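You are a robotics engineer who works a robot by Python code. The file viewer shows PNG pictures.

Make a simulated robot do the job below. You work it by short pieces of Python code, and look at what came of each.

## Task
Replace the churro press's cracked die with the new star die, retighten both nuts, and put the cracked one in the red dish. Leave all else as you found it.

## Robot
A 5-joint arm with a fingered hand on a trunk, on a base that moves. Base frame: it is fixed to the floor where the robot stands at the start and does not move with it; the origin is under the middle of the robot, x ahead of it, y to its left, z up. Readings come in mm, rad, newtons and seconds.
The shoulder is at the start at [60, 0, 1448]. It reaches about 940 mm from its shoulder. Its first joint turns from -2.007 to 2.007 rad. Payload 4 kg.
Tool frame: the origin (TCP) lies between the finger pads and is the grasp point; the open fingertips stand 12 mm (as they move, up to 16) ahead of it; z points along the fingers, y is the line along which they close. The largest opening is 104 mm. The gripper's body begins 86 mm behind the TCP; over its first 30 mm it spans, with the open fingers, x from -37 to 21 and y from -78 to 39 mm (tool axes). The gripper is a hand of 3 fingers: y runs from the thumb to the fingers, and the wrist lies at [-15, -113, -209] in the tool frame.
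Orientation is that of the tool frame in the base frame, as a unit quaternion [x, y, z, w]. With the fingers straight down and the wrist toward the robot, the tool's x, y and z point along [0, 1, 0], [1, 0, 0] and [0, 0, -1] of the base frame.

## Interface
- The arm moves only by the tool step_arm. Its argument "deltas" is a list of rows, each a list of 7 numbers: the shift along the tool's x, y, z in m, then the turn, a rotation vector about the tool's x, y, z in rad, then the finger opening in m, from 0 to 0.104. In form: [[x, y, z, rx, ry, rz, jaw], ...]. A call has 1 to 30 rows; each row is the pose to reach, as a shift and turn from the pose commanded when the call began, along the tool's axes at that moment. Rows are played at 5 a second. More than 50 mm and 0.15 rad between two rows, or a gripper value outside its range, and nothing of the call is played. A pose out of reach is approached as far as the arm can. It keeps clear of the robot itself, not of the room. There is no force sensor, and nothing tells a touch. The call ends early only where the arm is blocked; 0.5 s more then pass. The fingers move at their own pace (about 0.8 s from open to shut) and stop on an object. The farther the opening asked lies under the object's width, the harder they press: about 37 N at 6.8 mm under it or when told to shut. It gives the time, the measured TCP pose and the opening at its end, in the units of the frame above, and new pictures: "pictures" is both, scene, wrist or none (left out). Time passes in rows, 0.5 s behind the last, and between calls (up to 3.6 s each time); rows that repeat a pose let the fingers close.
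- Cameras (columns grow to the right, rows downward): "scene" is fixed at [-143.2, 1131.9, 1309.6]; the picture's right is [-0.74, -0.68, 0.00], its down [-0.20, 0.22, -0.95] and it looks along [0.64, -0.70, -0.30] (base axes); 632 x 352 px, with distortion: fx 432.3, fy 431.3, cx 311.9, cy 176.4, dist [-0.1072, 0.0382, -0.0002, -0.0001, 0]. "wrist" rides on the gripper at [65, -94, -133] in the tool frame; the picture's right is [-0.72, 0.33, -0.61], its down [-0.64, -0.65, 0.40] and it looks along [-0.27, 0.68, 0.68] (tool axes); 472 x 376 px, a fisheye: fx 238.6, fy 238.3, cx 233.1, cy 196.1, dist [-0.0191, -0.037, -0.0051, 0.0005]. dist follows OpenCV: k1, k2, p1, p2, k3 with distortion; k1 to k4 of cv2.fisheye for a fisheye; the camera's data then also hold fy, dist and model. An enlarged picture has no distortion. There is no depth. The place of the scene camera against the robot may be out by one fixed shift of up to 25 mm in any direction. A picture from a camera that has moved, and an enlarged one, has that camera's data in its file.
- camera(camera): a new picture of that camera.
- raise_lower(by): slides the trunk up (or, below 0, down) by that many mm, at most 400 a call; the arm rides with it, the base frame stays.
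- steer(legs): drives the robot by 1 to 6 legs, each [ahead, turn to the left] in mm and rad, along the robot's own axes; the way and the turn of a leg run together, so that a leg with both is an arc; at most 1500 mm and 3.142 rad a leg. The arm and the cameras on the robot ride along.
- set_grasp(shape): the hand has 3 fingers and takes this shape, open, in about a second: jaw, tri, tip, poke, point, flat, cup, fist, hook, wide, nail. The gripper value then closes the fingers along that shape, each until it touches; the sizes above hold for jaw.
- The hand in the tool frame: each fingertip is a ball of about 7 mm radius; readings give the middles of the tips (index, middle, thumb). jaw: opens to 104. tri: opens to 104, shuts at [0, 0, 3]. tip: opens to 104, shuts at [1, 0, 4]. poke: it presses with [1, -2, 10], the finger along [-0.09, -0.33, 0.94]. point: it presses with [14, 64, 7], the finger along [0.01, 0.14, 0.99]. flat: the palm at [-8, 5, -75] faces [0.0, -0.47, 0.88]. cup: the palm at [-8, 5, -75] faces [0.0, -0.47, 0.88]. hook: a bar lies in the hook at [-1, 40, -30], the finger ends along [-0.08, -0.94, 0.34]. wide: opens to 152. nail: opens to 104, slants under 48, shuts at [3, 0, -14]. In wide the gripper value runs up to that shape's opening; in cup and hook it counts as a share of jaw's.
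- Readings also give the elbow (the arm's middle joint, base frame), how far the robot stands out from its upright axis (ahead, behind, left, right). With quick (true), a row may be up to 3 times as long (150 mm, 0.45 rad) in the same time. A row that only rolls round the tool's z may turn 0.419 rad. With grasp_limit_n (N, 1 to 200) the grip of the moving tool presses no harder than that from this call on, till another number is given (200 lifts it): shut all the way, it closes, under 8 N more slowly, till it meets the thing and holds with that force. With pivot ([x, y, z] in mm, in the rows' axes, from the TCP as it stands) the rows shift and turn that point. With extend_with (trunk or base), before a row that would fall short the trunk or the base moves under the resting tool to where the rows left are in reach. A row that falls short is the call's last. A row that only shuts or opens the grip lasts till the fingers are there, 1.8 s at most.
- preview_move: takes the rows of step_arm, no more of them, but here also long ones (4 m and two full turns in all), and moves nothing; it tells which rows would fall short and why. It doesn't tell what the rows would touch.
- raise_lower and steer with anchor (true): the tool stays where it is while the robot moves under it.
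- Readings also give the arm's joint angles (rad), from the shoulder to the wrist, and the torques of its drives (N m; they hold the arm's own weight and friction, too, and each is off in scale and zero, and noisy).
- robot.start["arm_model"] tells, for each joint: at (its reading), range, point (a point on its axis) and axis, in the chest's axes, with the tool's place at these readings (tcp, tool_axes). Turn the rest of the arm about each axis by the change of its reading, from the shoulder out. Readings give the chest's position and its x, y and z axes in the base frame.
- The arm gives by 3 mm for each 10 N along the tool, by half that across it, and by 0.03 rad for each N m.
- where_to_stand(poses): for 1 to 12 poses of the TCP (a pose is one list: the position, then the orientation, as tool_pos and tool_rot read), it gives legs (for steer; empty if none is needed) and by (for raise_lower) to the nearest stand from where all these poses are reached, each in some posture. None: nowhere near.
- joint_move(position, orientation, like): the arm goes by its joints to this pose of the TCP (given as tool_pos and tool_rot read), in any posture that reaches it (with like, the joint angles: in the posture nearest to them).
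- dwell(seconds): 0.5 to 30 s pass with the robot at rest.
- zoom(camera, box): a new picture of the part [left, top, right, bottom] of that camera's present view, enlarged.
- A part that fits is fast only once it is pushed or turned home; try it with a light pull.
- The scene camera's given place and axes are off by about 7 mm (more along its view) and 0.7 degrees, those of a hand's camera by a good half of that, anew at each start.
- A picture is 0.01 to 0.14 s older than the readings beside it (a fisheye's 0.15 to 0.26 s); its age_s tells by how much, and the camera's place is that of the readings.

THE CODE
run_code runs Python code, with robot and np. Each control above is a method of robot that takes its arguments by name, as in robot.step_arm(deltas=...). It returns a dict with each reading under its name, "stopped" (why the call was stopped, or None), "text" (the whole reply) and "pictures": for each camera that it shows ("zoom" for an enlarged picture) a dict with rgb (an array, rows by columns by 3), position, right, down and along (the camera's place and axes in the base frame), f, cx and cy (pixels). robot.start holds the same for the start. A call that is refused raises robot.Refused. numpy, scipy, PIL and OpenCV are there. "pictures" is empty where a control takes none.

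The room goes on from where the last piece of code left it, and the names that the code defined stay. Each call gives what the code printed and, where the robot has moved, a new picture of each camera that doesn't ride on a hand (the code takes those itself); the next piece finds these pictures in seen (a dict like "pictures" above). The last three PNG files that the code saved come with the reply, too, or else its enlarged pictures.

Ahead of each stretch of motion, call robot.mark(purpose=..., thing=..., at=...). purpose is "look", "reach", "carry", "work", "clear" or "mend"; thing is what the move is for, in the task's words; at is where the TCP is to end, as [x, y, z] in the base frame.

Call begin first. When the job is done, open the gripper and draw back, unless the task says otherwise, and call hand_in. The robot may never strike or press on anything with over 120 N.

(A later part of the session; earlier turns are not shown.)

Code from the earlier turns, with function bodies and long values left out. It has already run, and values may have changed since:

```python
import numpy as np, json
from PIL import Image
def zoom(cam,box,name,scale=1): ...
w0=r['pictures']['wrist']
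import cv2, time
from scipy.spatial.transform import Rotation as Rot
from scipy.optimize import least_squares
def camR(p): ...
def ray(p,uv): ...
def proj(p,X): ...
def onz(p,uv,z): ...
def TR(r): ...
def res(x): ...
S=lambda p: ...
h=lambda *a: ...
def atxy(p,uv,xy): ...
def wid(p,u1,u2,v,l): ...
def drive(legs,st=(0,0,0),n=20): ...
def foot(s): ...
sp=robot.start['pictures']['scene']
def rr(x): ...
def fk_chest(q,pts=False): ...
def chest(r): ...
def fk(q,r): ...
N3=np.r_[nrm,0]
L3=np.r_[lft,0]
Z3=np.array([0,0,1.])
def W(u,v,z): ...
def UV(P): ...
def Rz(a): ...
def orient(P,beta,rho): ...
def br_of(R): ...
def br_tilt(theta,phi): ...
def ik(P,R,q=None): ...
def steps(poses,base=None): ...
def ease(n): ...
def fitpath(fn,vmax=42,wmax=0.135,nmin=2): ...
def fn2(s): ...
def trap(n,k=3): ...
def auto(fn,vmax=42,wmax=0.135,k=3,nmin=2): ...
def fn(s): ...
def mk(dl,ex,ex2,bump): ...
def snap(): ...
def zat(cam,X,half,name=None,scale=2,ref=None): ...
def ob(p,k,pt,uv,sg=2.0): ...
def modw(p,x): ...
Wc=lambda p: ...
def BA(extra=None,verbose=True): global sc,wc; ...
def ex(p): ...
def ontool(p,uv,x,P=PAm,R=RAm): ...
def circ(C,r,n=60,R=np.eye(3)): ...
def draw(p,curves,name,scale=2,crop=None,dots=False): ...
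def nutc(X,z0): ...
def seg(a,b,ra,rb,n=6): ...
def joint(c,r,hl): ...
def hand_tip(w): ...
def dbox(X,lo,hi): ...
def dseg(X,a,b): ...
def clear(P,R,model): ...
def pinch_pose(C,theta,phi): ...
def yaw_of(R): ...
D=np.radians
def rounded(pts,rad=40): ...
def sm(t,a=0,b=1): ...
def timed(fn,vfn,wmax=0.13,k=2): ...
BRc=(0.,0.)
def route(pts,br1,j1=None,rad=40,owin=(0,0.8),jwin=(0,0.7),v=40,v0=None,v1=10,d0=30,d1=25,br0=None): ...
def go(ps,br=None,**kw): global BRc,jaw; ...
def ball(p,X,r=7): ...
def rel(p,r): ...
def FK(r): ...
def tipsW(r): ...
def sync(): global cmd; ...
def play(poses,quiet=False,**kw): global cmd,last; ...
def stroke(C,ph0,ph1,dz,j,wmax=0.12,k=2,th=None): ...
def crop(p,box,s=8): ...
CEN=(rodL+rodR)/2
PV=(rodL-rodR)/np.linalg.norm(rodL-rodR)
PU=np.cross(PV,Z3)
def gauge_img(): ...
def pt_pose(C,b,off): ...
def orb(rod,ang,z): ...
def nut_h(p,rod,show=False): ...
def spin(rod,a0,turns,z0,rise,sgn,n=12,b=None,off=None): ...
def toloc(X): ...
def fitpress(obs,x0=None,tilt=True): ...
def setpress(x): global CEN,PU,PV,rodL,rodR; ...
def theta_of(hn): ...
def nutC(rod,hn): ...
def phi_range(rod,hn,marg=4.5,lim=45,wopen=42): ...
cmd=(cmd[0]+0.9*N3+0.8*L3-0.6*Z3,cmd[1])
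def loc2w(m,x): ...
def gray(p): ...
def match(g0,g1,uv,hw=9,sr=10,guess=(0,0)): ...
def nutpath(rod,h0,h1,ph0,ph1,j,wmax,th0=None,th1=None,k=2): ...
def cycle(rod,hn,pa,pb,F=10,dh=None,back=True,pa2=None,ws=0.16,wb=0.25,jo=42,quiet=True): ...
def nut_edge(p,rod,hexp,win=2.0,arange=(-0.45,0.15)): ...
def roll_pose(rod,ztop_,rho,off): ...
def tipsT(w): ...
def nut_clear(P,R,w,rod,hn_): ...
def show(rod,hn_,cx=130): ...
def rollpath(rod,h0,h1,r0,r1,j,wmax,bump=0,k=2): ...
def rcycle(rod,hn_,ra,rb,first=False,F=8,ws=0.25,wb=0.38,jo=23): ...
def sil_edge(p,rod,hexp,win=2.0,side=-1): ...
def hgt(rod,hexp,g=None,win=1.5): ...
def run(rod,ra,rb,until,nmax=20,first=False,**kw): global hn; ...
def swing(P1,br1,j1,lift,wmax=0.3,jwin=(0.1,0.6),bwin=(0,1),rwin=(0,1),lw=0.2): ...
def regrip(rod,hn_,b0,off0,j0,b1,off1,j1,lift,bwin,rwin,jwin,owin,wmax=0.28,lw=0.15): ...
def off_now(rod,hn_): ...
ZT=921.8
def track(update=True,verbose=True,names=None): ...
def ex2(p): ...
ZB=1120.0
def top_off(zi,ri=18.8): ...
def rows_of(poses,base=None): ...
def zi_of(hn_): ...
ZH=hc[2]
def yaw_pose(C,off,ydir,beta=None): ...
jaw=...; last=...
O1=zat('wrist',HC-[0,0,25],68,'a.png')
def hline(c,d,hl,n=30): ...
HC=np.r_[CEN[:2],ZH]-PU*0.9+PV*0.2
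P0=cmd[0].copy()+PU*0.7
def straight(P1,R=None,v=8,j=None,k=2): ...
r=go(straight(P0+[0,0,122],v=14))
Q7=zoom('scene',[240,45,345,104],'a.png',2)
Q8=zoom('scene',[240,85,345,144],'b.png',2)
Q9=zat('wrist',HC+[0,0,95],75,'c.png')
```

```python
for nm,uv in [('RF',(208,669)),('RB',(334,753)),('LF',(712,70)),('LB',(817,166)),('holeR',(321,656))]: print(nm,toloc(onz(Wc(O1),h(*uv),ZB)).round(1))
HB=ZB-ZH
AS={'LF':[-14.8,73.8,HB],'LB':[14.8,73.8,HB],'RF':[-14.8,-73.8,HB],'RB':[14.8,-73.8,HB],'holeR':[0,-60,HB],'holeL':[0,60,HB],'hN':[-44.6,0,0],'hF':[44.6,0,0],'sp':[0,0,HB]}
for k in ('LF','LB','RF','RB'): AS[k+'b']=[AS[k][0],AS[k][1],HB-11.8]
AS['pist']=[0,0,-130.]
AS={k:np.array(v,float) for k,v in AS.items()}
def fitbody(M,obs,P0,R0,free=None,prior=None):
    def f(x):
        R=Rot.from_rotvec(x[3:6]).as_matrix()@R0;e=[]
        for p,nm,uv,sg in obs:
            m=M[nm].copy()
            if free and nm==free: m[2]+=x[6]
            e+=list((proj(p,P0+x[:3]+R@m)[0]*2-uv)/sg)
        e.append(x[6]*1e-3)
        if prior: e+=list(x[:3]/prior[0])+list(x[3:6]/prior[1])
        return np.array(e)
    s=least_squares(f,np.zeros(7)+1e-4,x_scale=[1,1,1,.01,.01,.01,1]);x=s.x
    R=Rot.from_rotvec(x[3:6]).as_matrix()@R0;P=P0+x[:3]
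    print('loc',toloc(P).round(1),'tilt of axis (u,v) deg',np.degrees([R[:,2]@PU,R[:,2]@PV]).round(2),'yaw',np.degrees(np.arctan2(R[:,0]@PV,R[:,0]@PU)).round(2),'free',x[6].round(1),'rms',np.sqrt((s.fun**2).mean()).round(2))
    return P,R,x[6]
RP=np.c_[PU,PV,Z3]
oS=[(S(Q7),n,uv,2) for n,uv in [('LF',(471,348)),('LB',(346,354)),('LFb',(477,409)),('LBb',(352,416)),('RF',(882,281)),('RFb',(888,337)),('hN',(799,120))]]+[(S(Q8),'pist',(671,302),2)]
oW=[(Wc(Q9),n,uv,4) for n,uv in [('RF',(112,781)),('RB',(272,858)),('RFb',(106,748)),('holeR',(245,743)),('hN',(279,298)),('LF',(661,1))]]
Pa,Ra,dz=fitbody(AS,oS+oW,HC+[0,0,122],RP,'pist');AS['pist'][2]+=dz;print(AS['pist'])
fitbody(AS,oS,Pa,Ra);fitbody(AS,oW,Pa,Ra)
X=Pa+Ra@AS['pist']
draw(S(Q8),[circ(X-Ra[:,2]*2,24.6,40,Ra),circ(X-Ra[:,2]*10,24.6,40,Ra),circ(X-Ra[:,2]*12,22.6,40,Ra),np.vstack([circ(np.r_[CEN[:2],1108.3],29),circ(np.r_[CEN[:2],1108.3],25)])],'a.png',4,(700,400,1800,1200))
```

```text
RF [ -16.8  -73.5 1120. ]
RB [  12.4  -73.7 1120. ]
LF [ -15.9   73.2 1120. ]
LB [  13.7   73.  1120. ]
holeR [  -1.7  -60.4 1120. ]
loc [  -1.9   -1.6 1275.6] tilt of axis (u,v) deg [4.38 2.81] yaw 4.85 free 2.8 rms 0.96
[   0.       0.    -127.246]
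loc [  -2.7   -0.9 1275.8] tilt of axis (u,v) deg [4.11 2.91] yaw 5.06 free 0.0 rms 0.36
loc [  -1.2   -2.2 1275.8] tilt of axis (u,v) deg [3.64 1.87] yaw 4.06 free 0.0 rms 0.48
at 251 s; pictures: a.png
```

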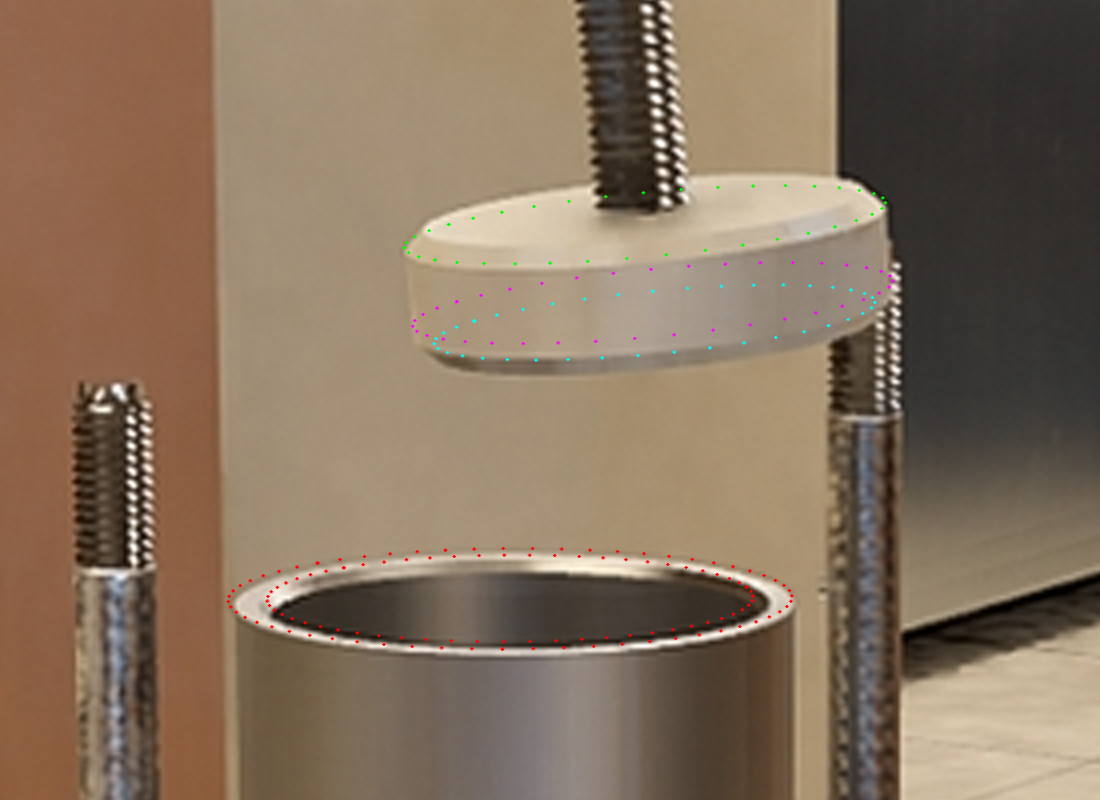

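```python
AS['bot']=np.array([0,0,-141.2])
def inhand(Pa,Ra,ref=None):
    P,R=cmd if ref is None else ref;return R.T@(Pa-P),R.T@Ra
def upright(C,off,axis_t,b0):
    def f(b):
        P,R=pt_pose(C,b,off);return (R@axis_t)[:2]
    b=least_squares(f,b0).x;P,R=pt_pose(C,b,off);return P,R,tuple(b)
pt_,Rt_=inhand(Pa,Ra)
offB=pt_+Rt_@AS['bot']
SPOT=W(-150,108,ZT)
Pd,Rd,bd=upright(SPOT,offB,Rt_[:,2],BRc);Ax=Rd@Rt_
print(UV(Pd),np.degrees(bd),np.degrees(BRc),'yaw',np.degrees(np.arctan2(Ax[:,0]@N3,Ax[:,0]@L3)),Ax[:,2])
ps=route([cmd[0]-N3*95+[0,0,4],Pd+[0,0,150],Pd+[0,0,7]],bd,rad=[60,70],owin=(0.15,0.8),v=30,v0=12,d0=10,v1=7,d1=12)
for P,R,j in ps: print(UV(P+R@offB).round())
t=robot.preview_move(deltas=rows_of(ps))['text'];print(t)
robot.mark(purpose='carry',thing='crossbar with plunger',at=Pd.tolist())
r=go(ps,bd)
```

```text
[-149.776  111.668 1066.439] [ 31.772 -57.459] [ 37.002 -78.73 ] yaw 99.5178360396758 [-0. -0.  1.]
[ -31.    8. 1135.]
[ -44.    8. 1136.]
[ -64.    8. 1137.]
[ -91.   12. 1135.]
[-114.   23. 1128.]
[-130.   42. 1115.]
[-139.   64. 1100.]
[-144.   83. 1080.]
[-148.   98. 1056.]
[-150.  106. 1028.]
[-150.  108. 1000.]
[-150.  108.  974.]
[-150.  108.  957.]
[-150.  108.  946.]
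[-150.  108.  939.]
[-150.  108.  932.]
[-150.  108.  929.]
every row is in reach
fingertips at the last pose, as now bent (base frame): [[441.0, 486.0, 1063.0], [459.0, 487.0, 1064.0], [446.0, 468.0, 1078.0]]
t 254.8 uvz [-149.2  111.5 1073.4] err uvz [ 0.6 -0.1 -0. ] [ 0.002 -0.003  0.001] w 0.0 tq [  0.75 -16.57  -2.8   -0.19  -0.08] tips [[7.2, 1.0, 3.0], [-12.3, 4.0, 2.5], [-3.3, 1.3, 0.3]]
at 255 s; pictures: scene
```

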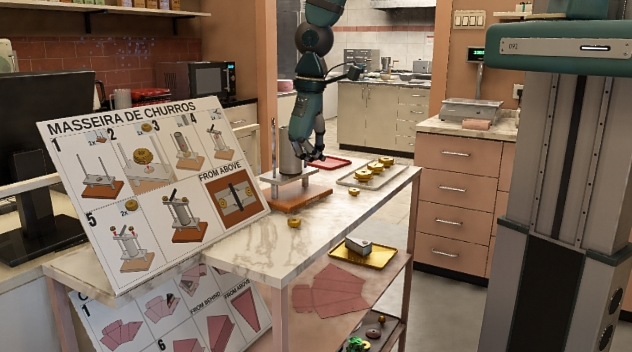

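```python
R1=zat('scene',SPOT+[0,0,120],60,'a.png');R2=zat('scene',SPOT+[0,0,35],60,'b.png');R3=zat('wrist',SPOT+[0,0,120],75,'c.png')
Pp,Rp=cmd[0]+cmd[1]@pt_,cmd[1]@Rt_
for n in ('LF','LB','LFb','RF','RFb','hN'): print(n,(proj(S(R1),Pp+Rp@AS[n])*2).round())
print((proj(S(R2),Pp+Rp@AS['pist'])*2).round())
for n in ('LF','RF','RB','RFb','holeR','hN'): print(n,(proj(Wc(R3),Pp+Rp@AS[n])*2).round())
```

```text
LF [[443. 476.]]
LB [[330. 446.]]
LFb [[443. 535.]]
RF [[902. 320.]]
RFb [[901. 372.]]
hN [[806. 251.]]
[[626. 411.]]
LF [[689.  -5.]]
RF [[154. 780.]]
RB [[317. 857.]]
RFb [[150. 743.]]
holeR [[290. 740.]]
hN [[319. 298.]]
at 256 s; pictures: a.png, b.png, c.png
```

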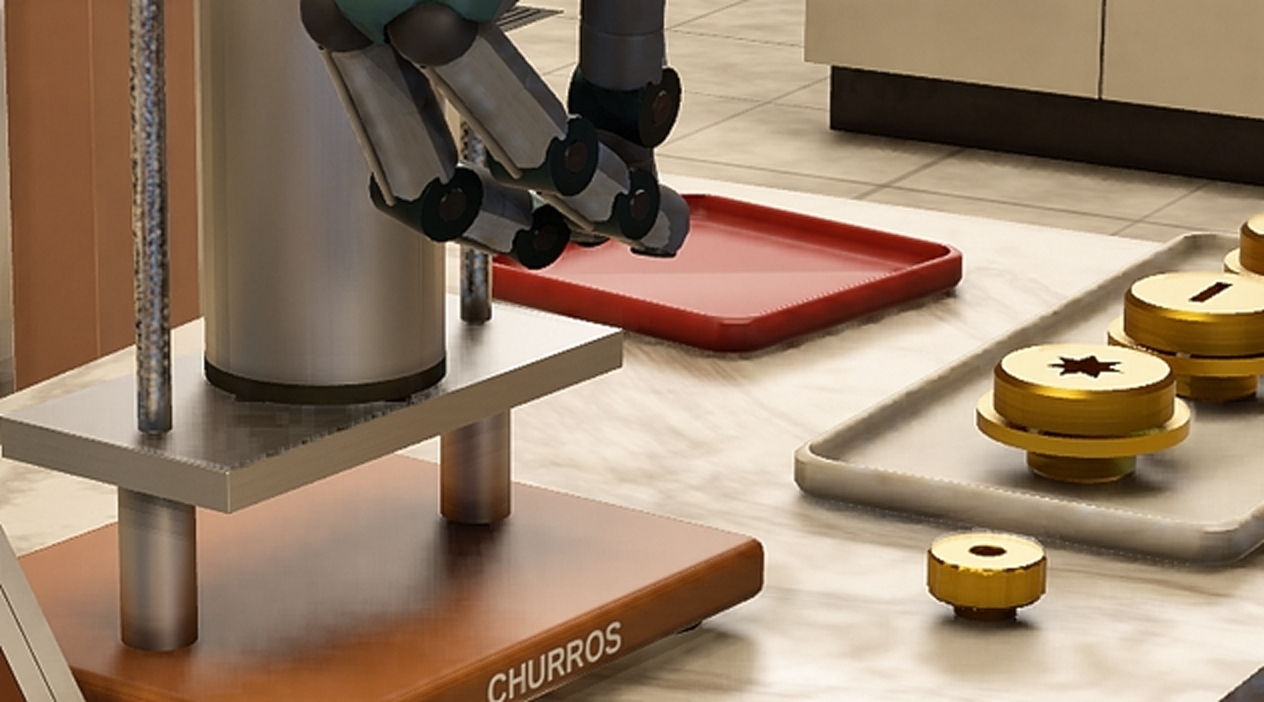

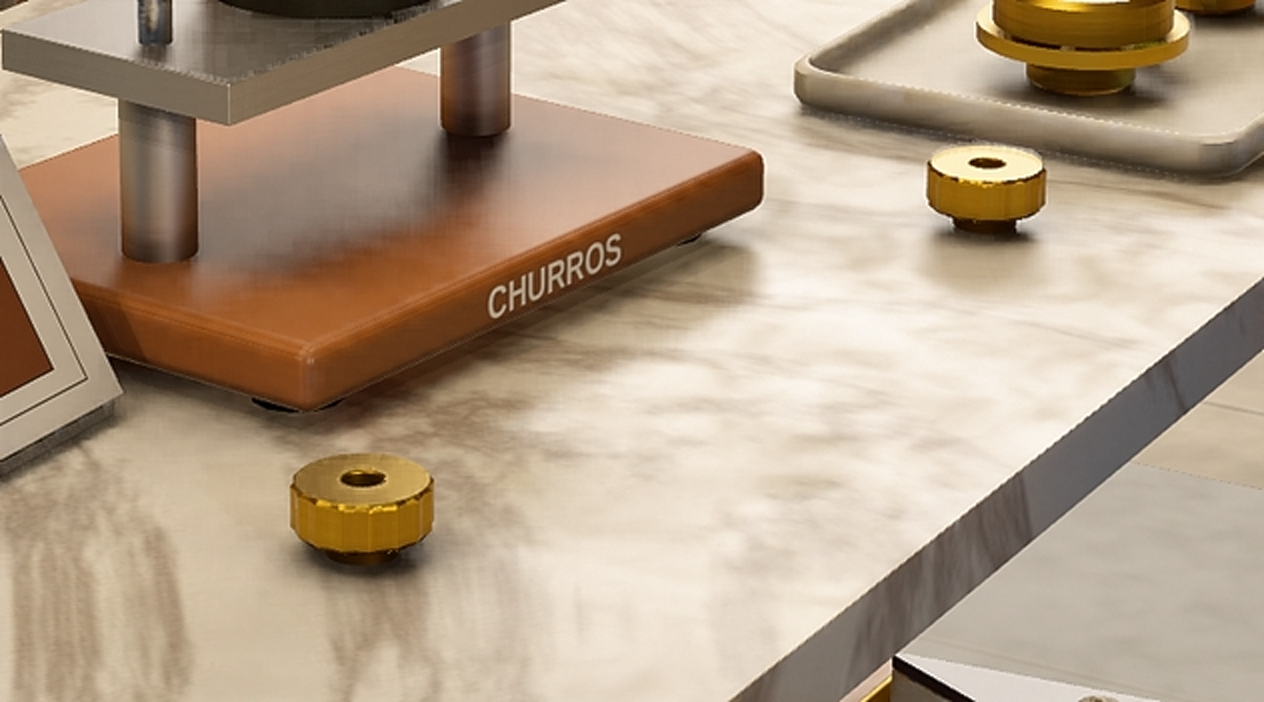

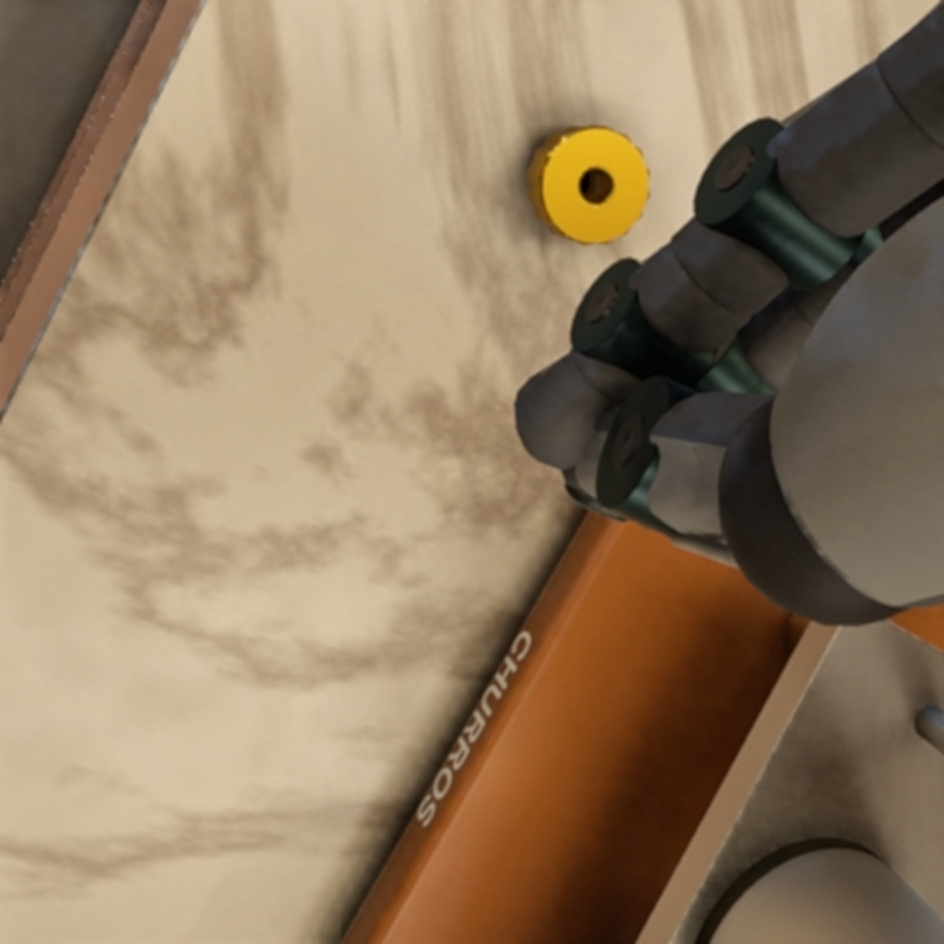

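```python
w3=snap();Image.fromarray(w3['rgb']).resize((1180,940),Image.LANCZOS).save('a.png')
s3=robot.camera(camera='scene')['pictures']['scene'];Image.fromarray(s3['rgb']).resize((1264,704),Image.LANCZOS).save('b.png')
z3=zoom('scene',[280,215,520,350],'c.png',2)
```

```text
at 256 s; pictures: a.png, b.png, c.png
```

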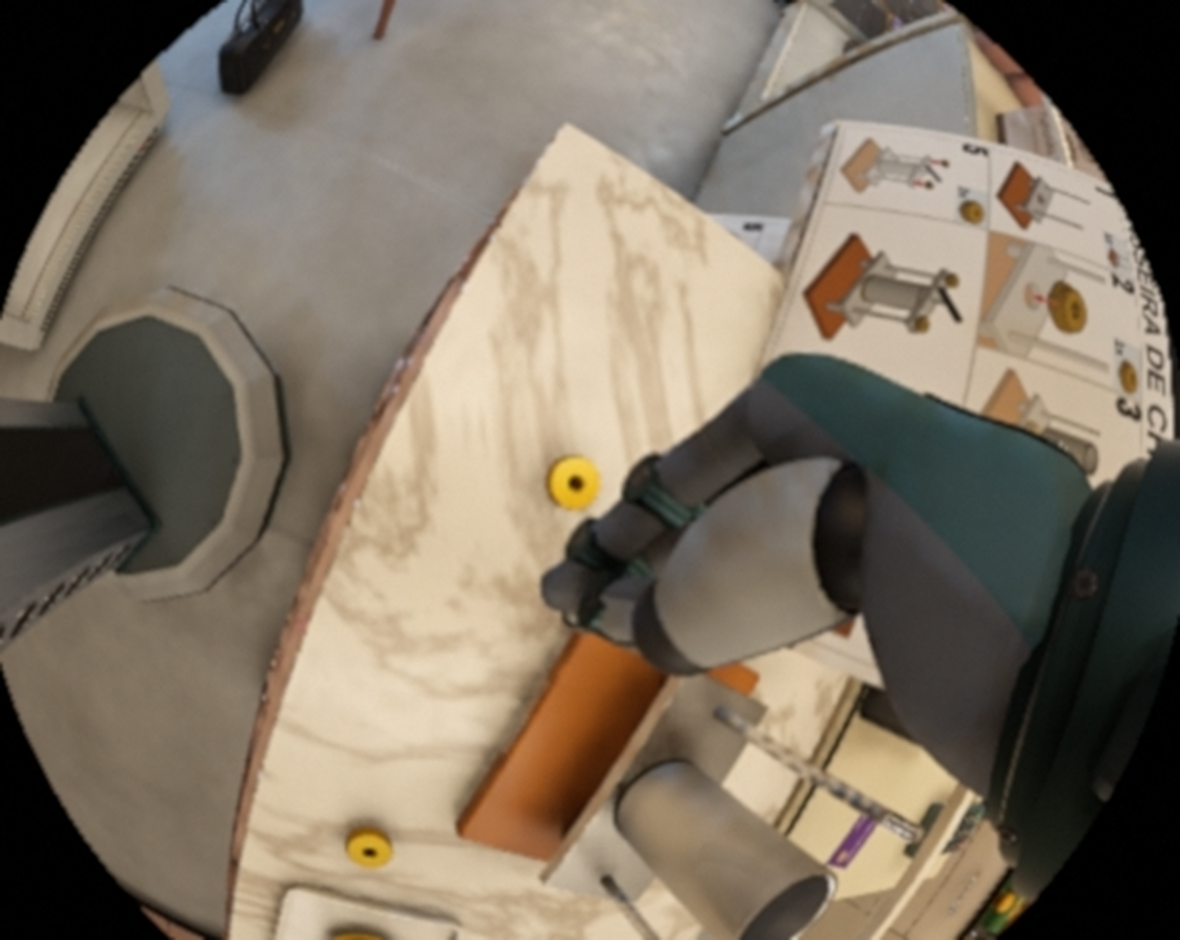

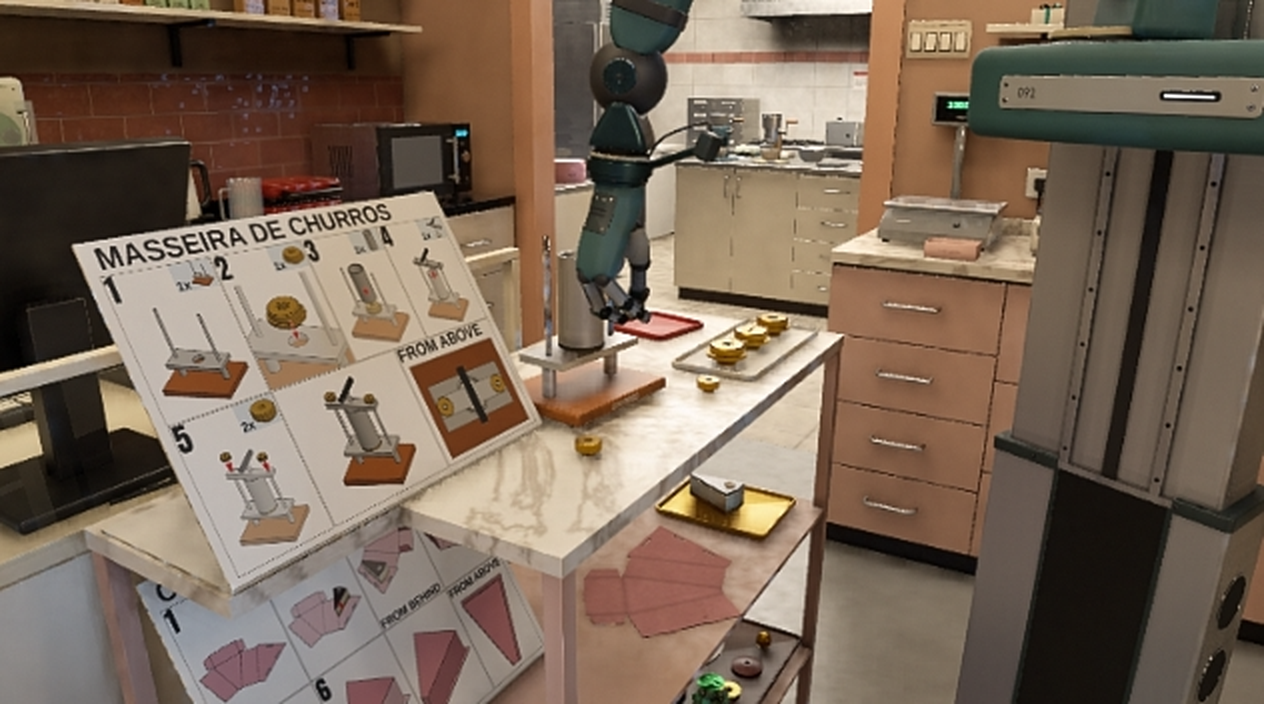

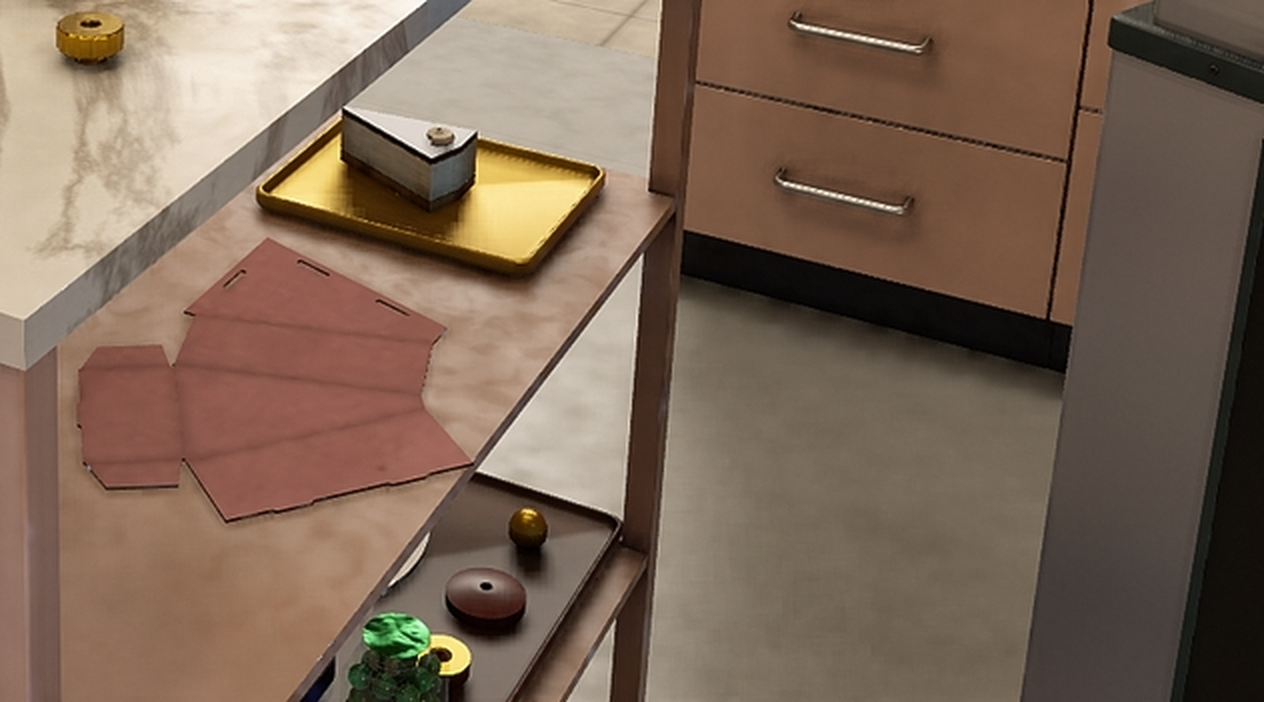

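```python
z4=zoom('wrist',[115,100,215,200],'a.png',2)
z5=zoom('wrist',[60,200,170,376],'b.png',2)
z6=zoom('wrist',[250,240,400,376],'c.png',2)
```

```text
at 256 s; pictures: a.png, b.png, c.png
```

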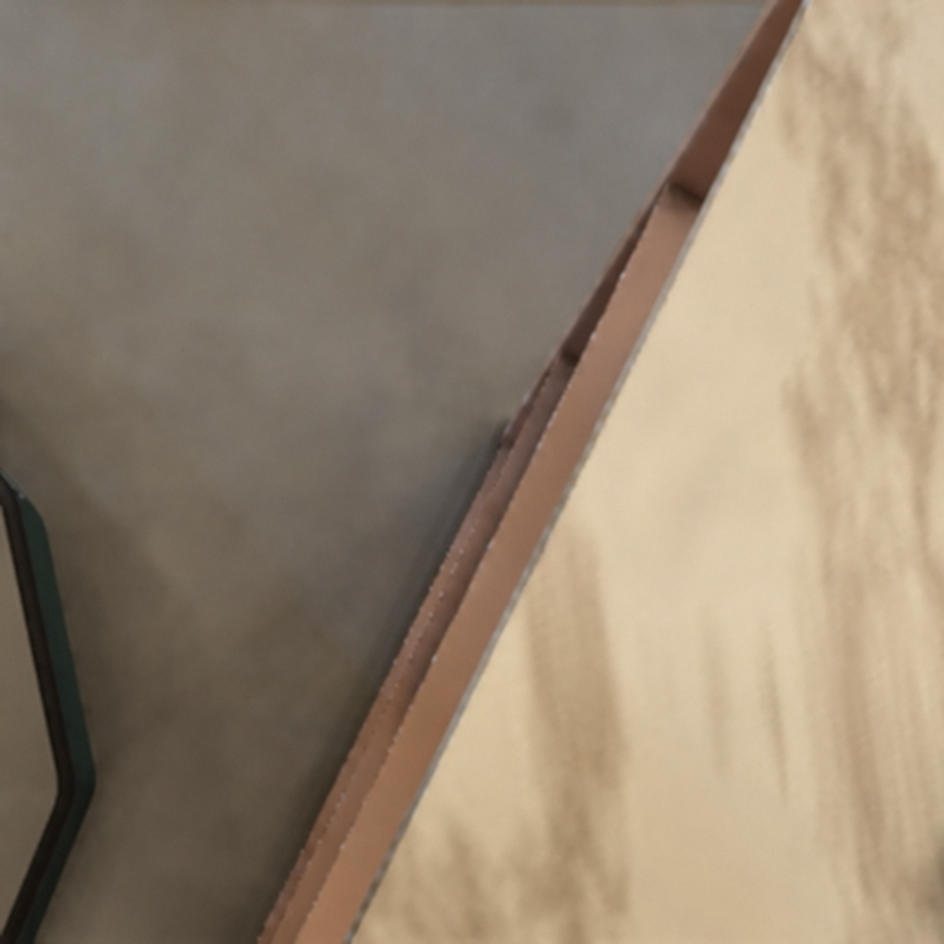

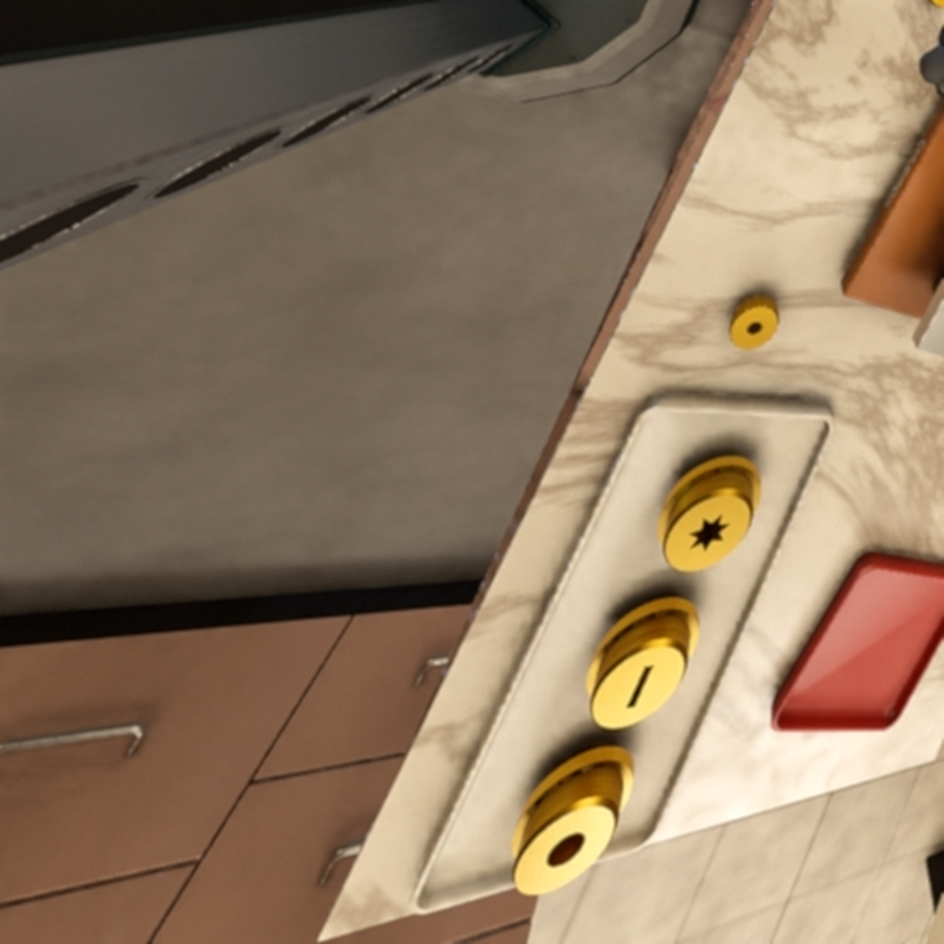

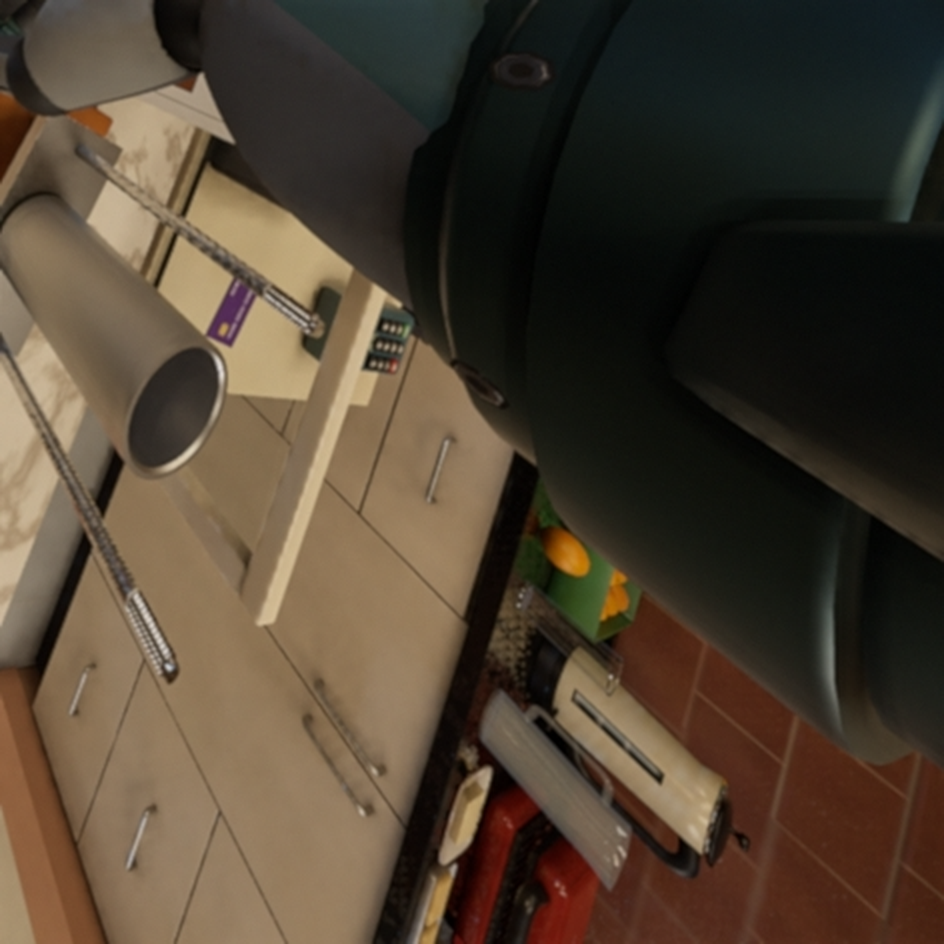

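```python
z4=zoom('wrist',[0,60,130,260],'a.png',2)
z5=zoom('wrist',[60,0,330,130],'b.png',2)
z6=zoom('scene',[0,230,300,352],'c.png',2)
```

```text
at 256 s; pictures: a.png, b.png, c.png
```

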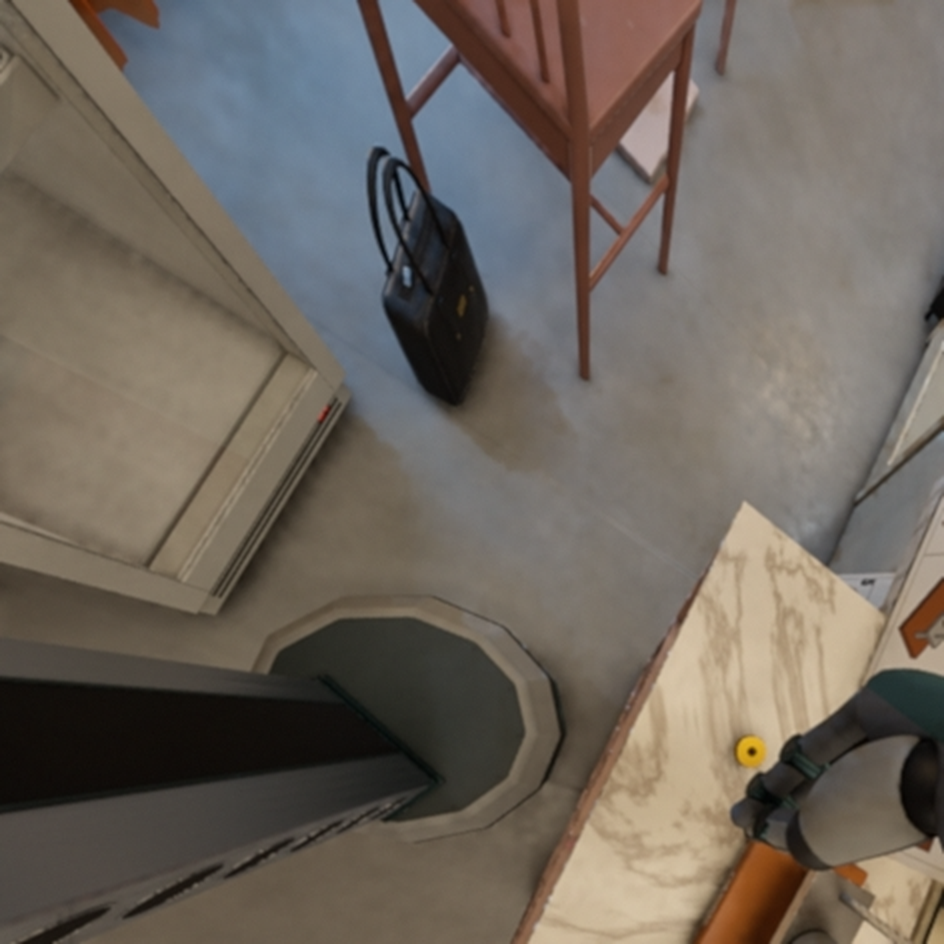

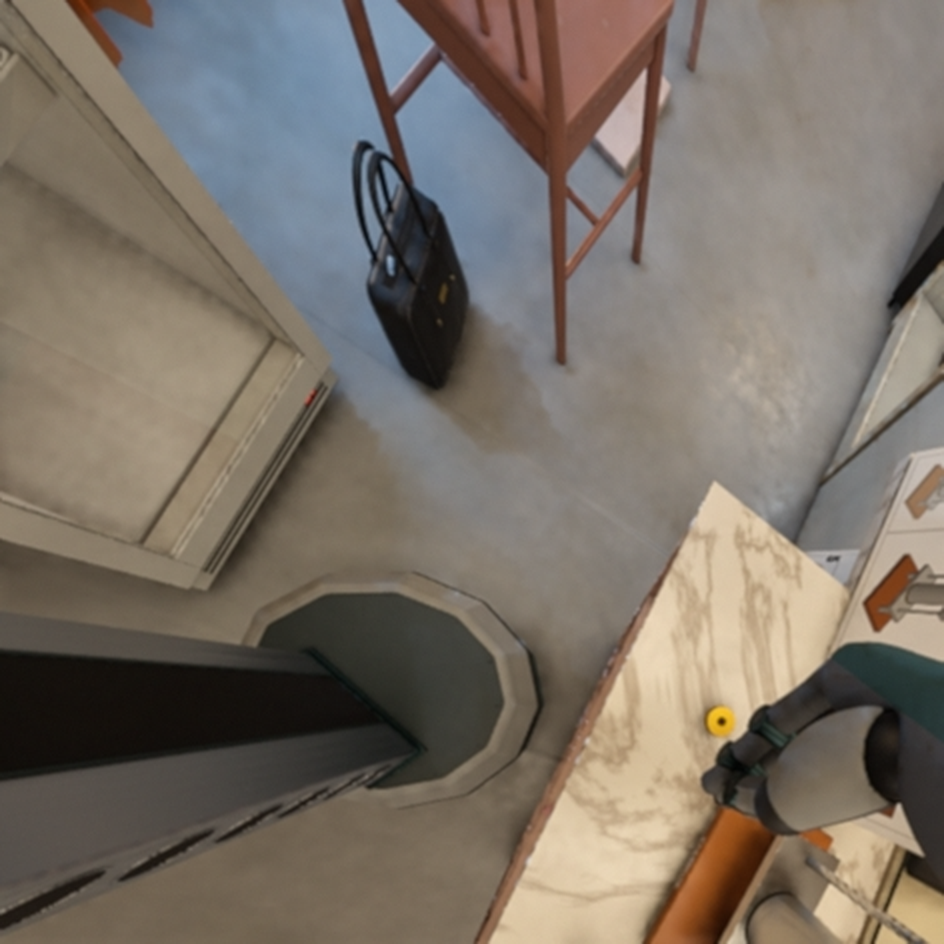

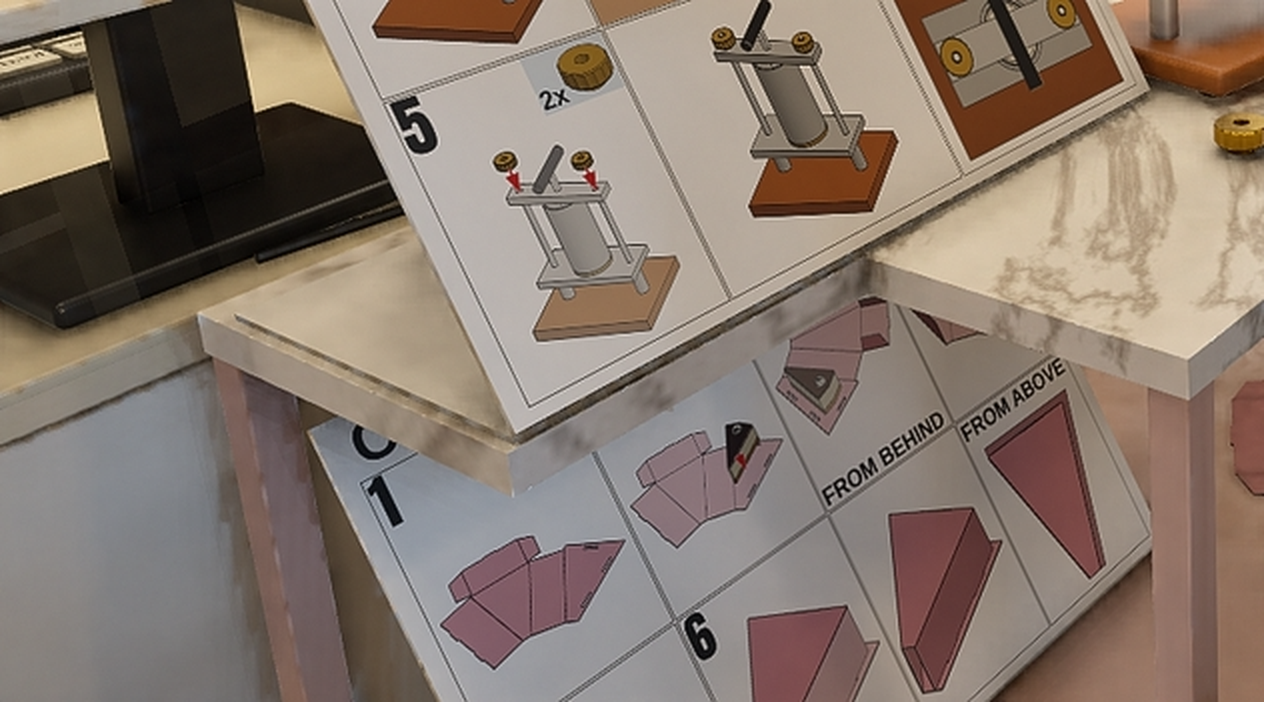

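```python
a=sp['rgb'].astype(float);b_=s3['rgb'].astype(float)
dimg=np.clip(np.abs(cv2.GaussianBlur(a,(0,0),0.8)-cv2.GaussianBlur(b_,(0,0),0.8)).sum(2)*3,0,255).astype(np.uint8)
Image.fromarray(dimg).resize((1264,704)).save('a.png')
track()
def onu(p,uv,u):
    d=ray(p,uv);o=np.array(p['position']);t=(u-UV(o)[0])/(d@N3);return UV(o+t*d)
for uv in [(218,625),(272,570),(345,482),(465,340)]: print(onu(Wc(w0),h(*uv),-212).round())
print(onu(S(z3),h(676,200),-212).round(),onu(S(z3),h(648,555),-212).round())
Image.fromarray(cv2.resize(w0['rgb'][220:376,80:400],None,fx=4,fy=4,interpolation=cv2.INTER_CUBIC)).save('b.png')
```

```text
press moved [ 0.05 -0.08 -0.01] now [-12.   15.2] -6.0 n 7 rms 0.15
[-212.  334.   36.]
[-212.  316.  350.]
[-212.  323.  613.]
[-212.  333.  898.]
[-212. -405.  632.] [-212. -404.  354.]
at 256 s; pictures: a.png, b.png
```

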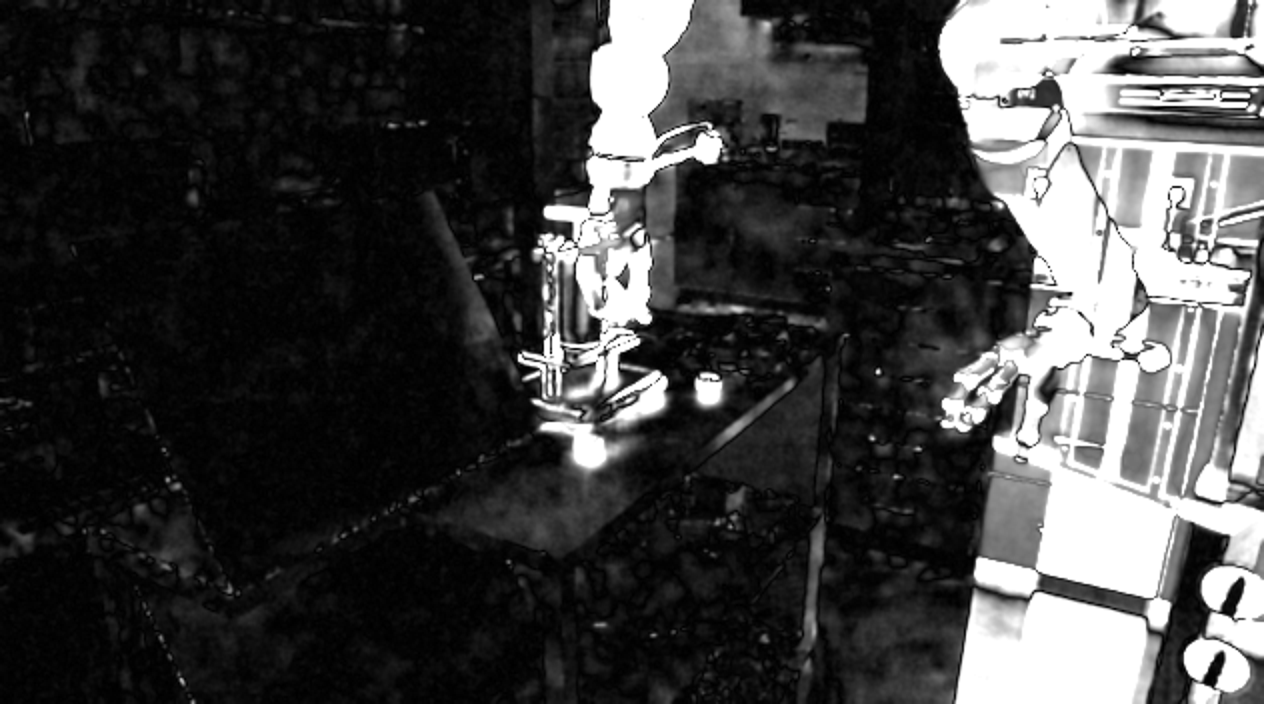

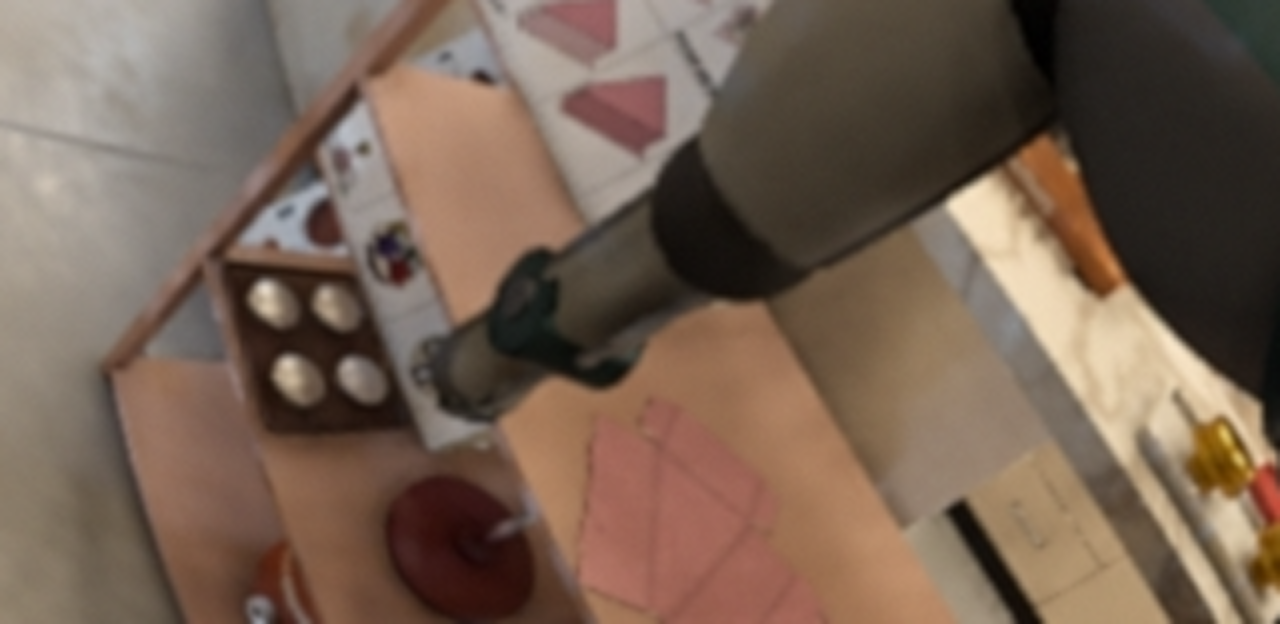

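```python
CAMt=np.array([65.,-95.5,-131.5]);ALt=np.array([-0.27,0.68,0.68]);ALt/=np.linalg.norm(ALt)
PL=W(-400,330,730)
best=None
for be in range(-60,100,4):
    for ro in range(-170,171,5):
        R=orient(PL,D(be),D(ro));c=PL+R@CAMt;want=W(-200,0,100)-c;want/=np.linalg.norm(want);s_=(R@ALt)@want
        s_-=0.00002*(be-37)**2
        if best is None or s_>best[0]: best=(s_,be,ro,UV(c))
print(best)
bl=(D(best[1]),D(best[2]));RL=orient(PL,*bl);print(ik(PL,RL,[0.1,1.9,0,1.3,0,0,bl[1]]))
ps=route([W(-330,260,1090),W(-400,330,950),PL],bl,40,rad=[90,70],owin=(0.15,0.9),v=45,v0=20,d0=10,v1=20,d1=10)
for P,R,j in ps:
    c,rd=hand_tip(40);X=P+c@R.T;Y=np.array([UV(x) for x in X]);print(UV(P).round(),(dbox(Y,[-218,-460,0],[190,355,922])-rd).min().round())
print(robot.preview_move(deltas=rows_of(ps))['text'])
```

```text
(np.float64(0.9858676350608335), 48, 40, array([-401.888,  418.284,  881.129]))
(array([0.117, 1.933, 0.   , 0.955, 0.   , 0.446, 0.698]), np.float64(0.02709387201828789))
[-157.  118. 1074.] 126.0
[-178.  135. 1076.] 128.0
[-209.  161. 1079.] 131.0
[-243.  189. 1082.] 136.0
[-277.  217. 1084.] 148.0
[-311.  245. 1077.] 157.0
[-338.  270. 1058.] 159.0
[-356.  286. 1036.] 151.0
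[-368.  298. 1014.] 142.0
[-379.  309.  991.] 134.0
[-387.  317.  968.] 126.0
[-394.  324.  943.] 111.0
[-398.  328.  916.] 97.0
[-400.  330.  886.] 87.0
[-400.  330.  848.] 82.0
[-400.  330.  803.] 81.0
[-400.  330.  764.] 81.0
[-400.  330.  740.] 81.0
[-400.  330.  730.] 81.0
every row is in reach
fingertips at the last pose, as now bent (base frame): [[154.0, 646.0, 727.0], [165.0, 631.0, 727.0], [160.0, 639.0, 730.0]]
at 256 s; pictures: scene
```

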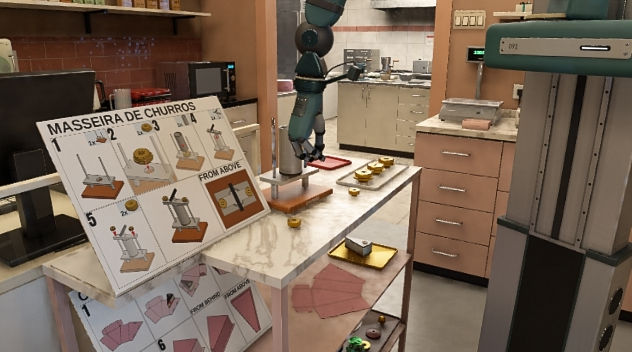

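```python
Pc,Rc=FK(last);CR=Rc.T@camR(w3);CP=Rc.T@(w3['position']-Pc)
def vcam(P,R):
    q=dict(w3);q['position']=P+R@CP;M=R@CR;q['right'],q['down'],q['along']=M.T;return q
hp=np.array([(212,235),(225,205),(255,180),(300,140),(340,140),(435,190),(472,175),(472,376),(400,350),(345,250),(280,272),(230,255),(185,325),(190,300)],np.float32)
def vis(q,X):
    uv=proj(q,X)[0];return (2<uv[0]<470 and 2<uv[1]<374 and np.hypot(uv[0]-233,uv[1]-196)<250 and cv2.pointPolygonTest(hp,(float(uv[0]),float(uv[1])),False)<0)
tg=[W(u,v,z) for u in (-200,-120) for v in (-400,-250,-100,50,200,330) for z in (60,350)]+[W(-900,v,0) for v in (-300,-100)]+[W(-750,-300,0)]
res_=[]
for be in range(0,80,6):
    for ro in range(-90,171,10):
        q=vcam(PL,orient(PL,D(be),D(ro)));res_.append((sum(vis(q,X) for X in tg)-abs(ro+57)*0.005,be,ro,UV(q['position']).round()))
res_.sort(key=lambda a:-a[0]);print(len(tg),res_[:6])
bl=(D(res_[0][1]),D(res_[0][2]))
ps=route([W(-330,260,1090),W(-400,330,950),PL],bl,40,rad=[90,70],owin=(0.15,0.9),v=45,v0=20,d0=10,v1=20,d1=10)
cl=[]
for P,R,j in ps:
    c,rd=hand_tip(40);X=P+c@R.T;Y=np.array([UV(x) for x in X]);cl.append((dbox(Y,[-218,-460,0],[190,355,922])-rd).min().round())
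t=robot.preview_move(deltas=rows_of(ps))['text'];print(min(cl),t)
if t.startswith('every') and min(cl)>40:
    robot.mark(purpose='mend',thing='crossbar with plunger',at=PL.tolist())
    r=go(ps,bl);w4=snap();Image.fromarray(w4['rgb']).resize((1180,940),Image.LANCZOS).save('a.png')
```

```text
27 [(26.985, 78, -60, array([-409.,  405.,  889.])), (26.885, 78, -80, array([-394.,  390.,  896.])), (26.835, 60, -90, array([-404.,  334.,  906.])), (26.835, 72, -90, array([-391.,  368.,  902.])), (26.265, 72, 90, array([-318.,  453.,  825.])), (26.215, 72, 100, array([-310.,  447.,  826.]))]
126.0 would fall short: row 14, 15, 16, 17 (row 14: the arm is stretched; short by 39.0 mm and 0.035 rad; the last pose is in reach with the trunk moved by -250.0 mm; with extend_with the robot looks for a place from which the rows are in reach)
fingertips at the last pose, as now bent (base frame): [[155.0, 636.0, 732.0], [164.0, 646.0, 719.0], [159.0, 643.0, 728.0]]
at 256 s; pictures: scene
```

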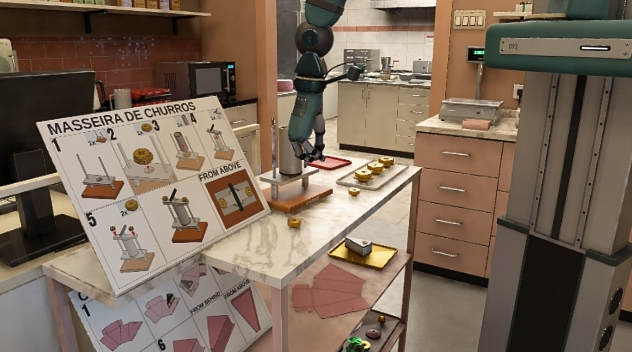

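```python
PL=W(-430,290,750);bl=(D(56),D(-85))
q=vcam(PL,orient(PL,*bl));print(sum(vis(q,X) for X in tg),UV(q['position']))
ps=route([W(-330,235,1090),W(-430,290,950),PL],bl,40,rad=[90,70],owin=(0.15,0.9),v=45,v0=20,d0=10,v1=20,d1=10)
cl=[]
for P,R,j in ps:
    c,rd=hand_tip(40);X=P+c@R.T;Y=np.array([UV(x) for x in X]);cl.append((dbox(Y,[-218,-460,0],[190,355,922])-rd).min().round())
t=robot.preview_move(deltas=rows_of(ps))['text'];print(min(cl),t)
if t.startswith('every') and min(cl)>40:
    robot.mark(purpose='mend',thing='crossbar with plunger',at=PL.tolist())
    r=go(ps,bl);w4=snap();Image.fromarray(w4['rgb']).resize((1180,940),Image.LANCZOS).save('a.png')
```

```text
27 [-443.017  284.449  925.676]
126.0 every row is in reach
fingertips at the last pose, as now bent (base frame): [[137.0, 590.0, 749.0], [138.0, 606.0, 742.0], [137.0, 599.0, 749.0]]
t 259.7 uvz [-429.7  288.4  748.6] err uvz [ 0.3 -1.6 -1.4] [-0.001  0.    -0.003] w 39.6 tq [  0.42 -16.53  -1.57   0.44  -0.06] tips [[5.8, 27.3, 3.8], [-10.9, 27.2, 4.1], [-0.4, -27.3, 3.1]]
at 260 s; pictures: scene, a.png
```

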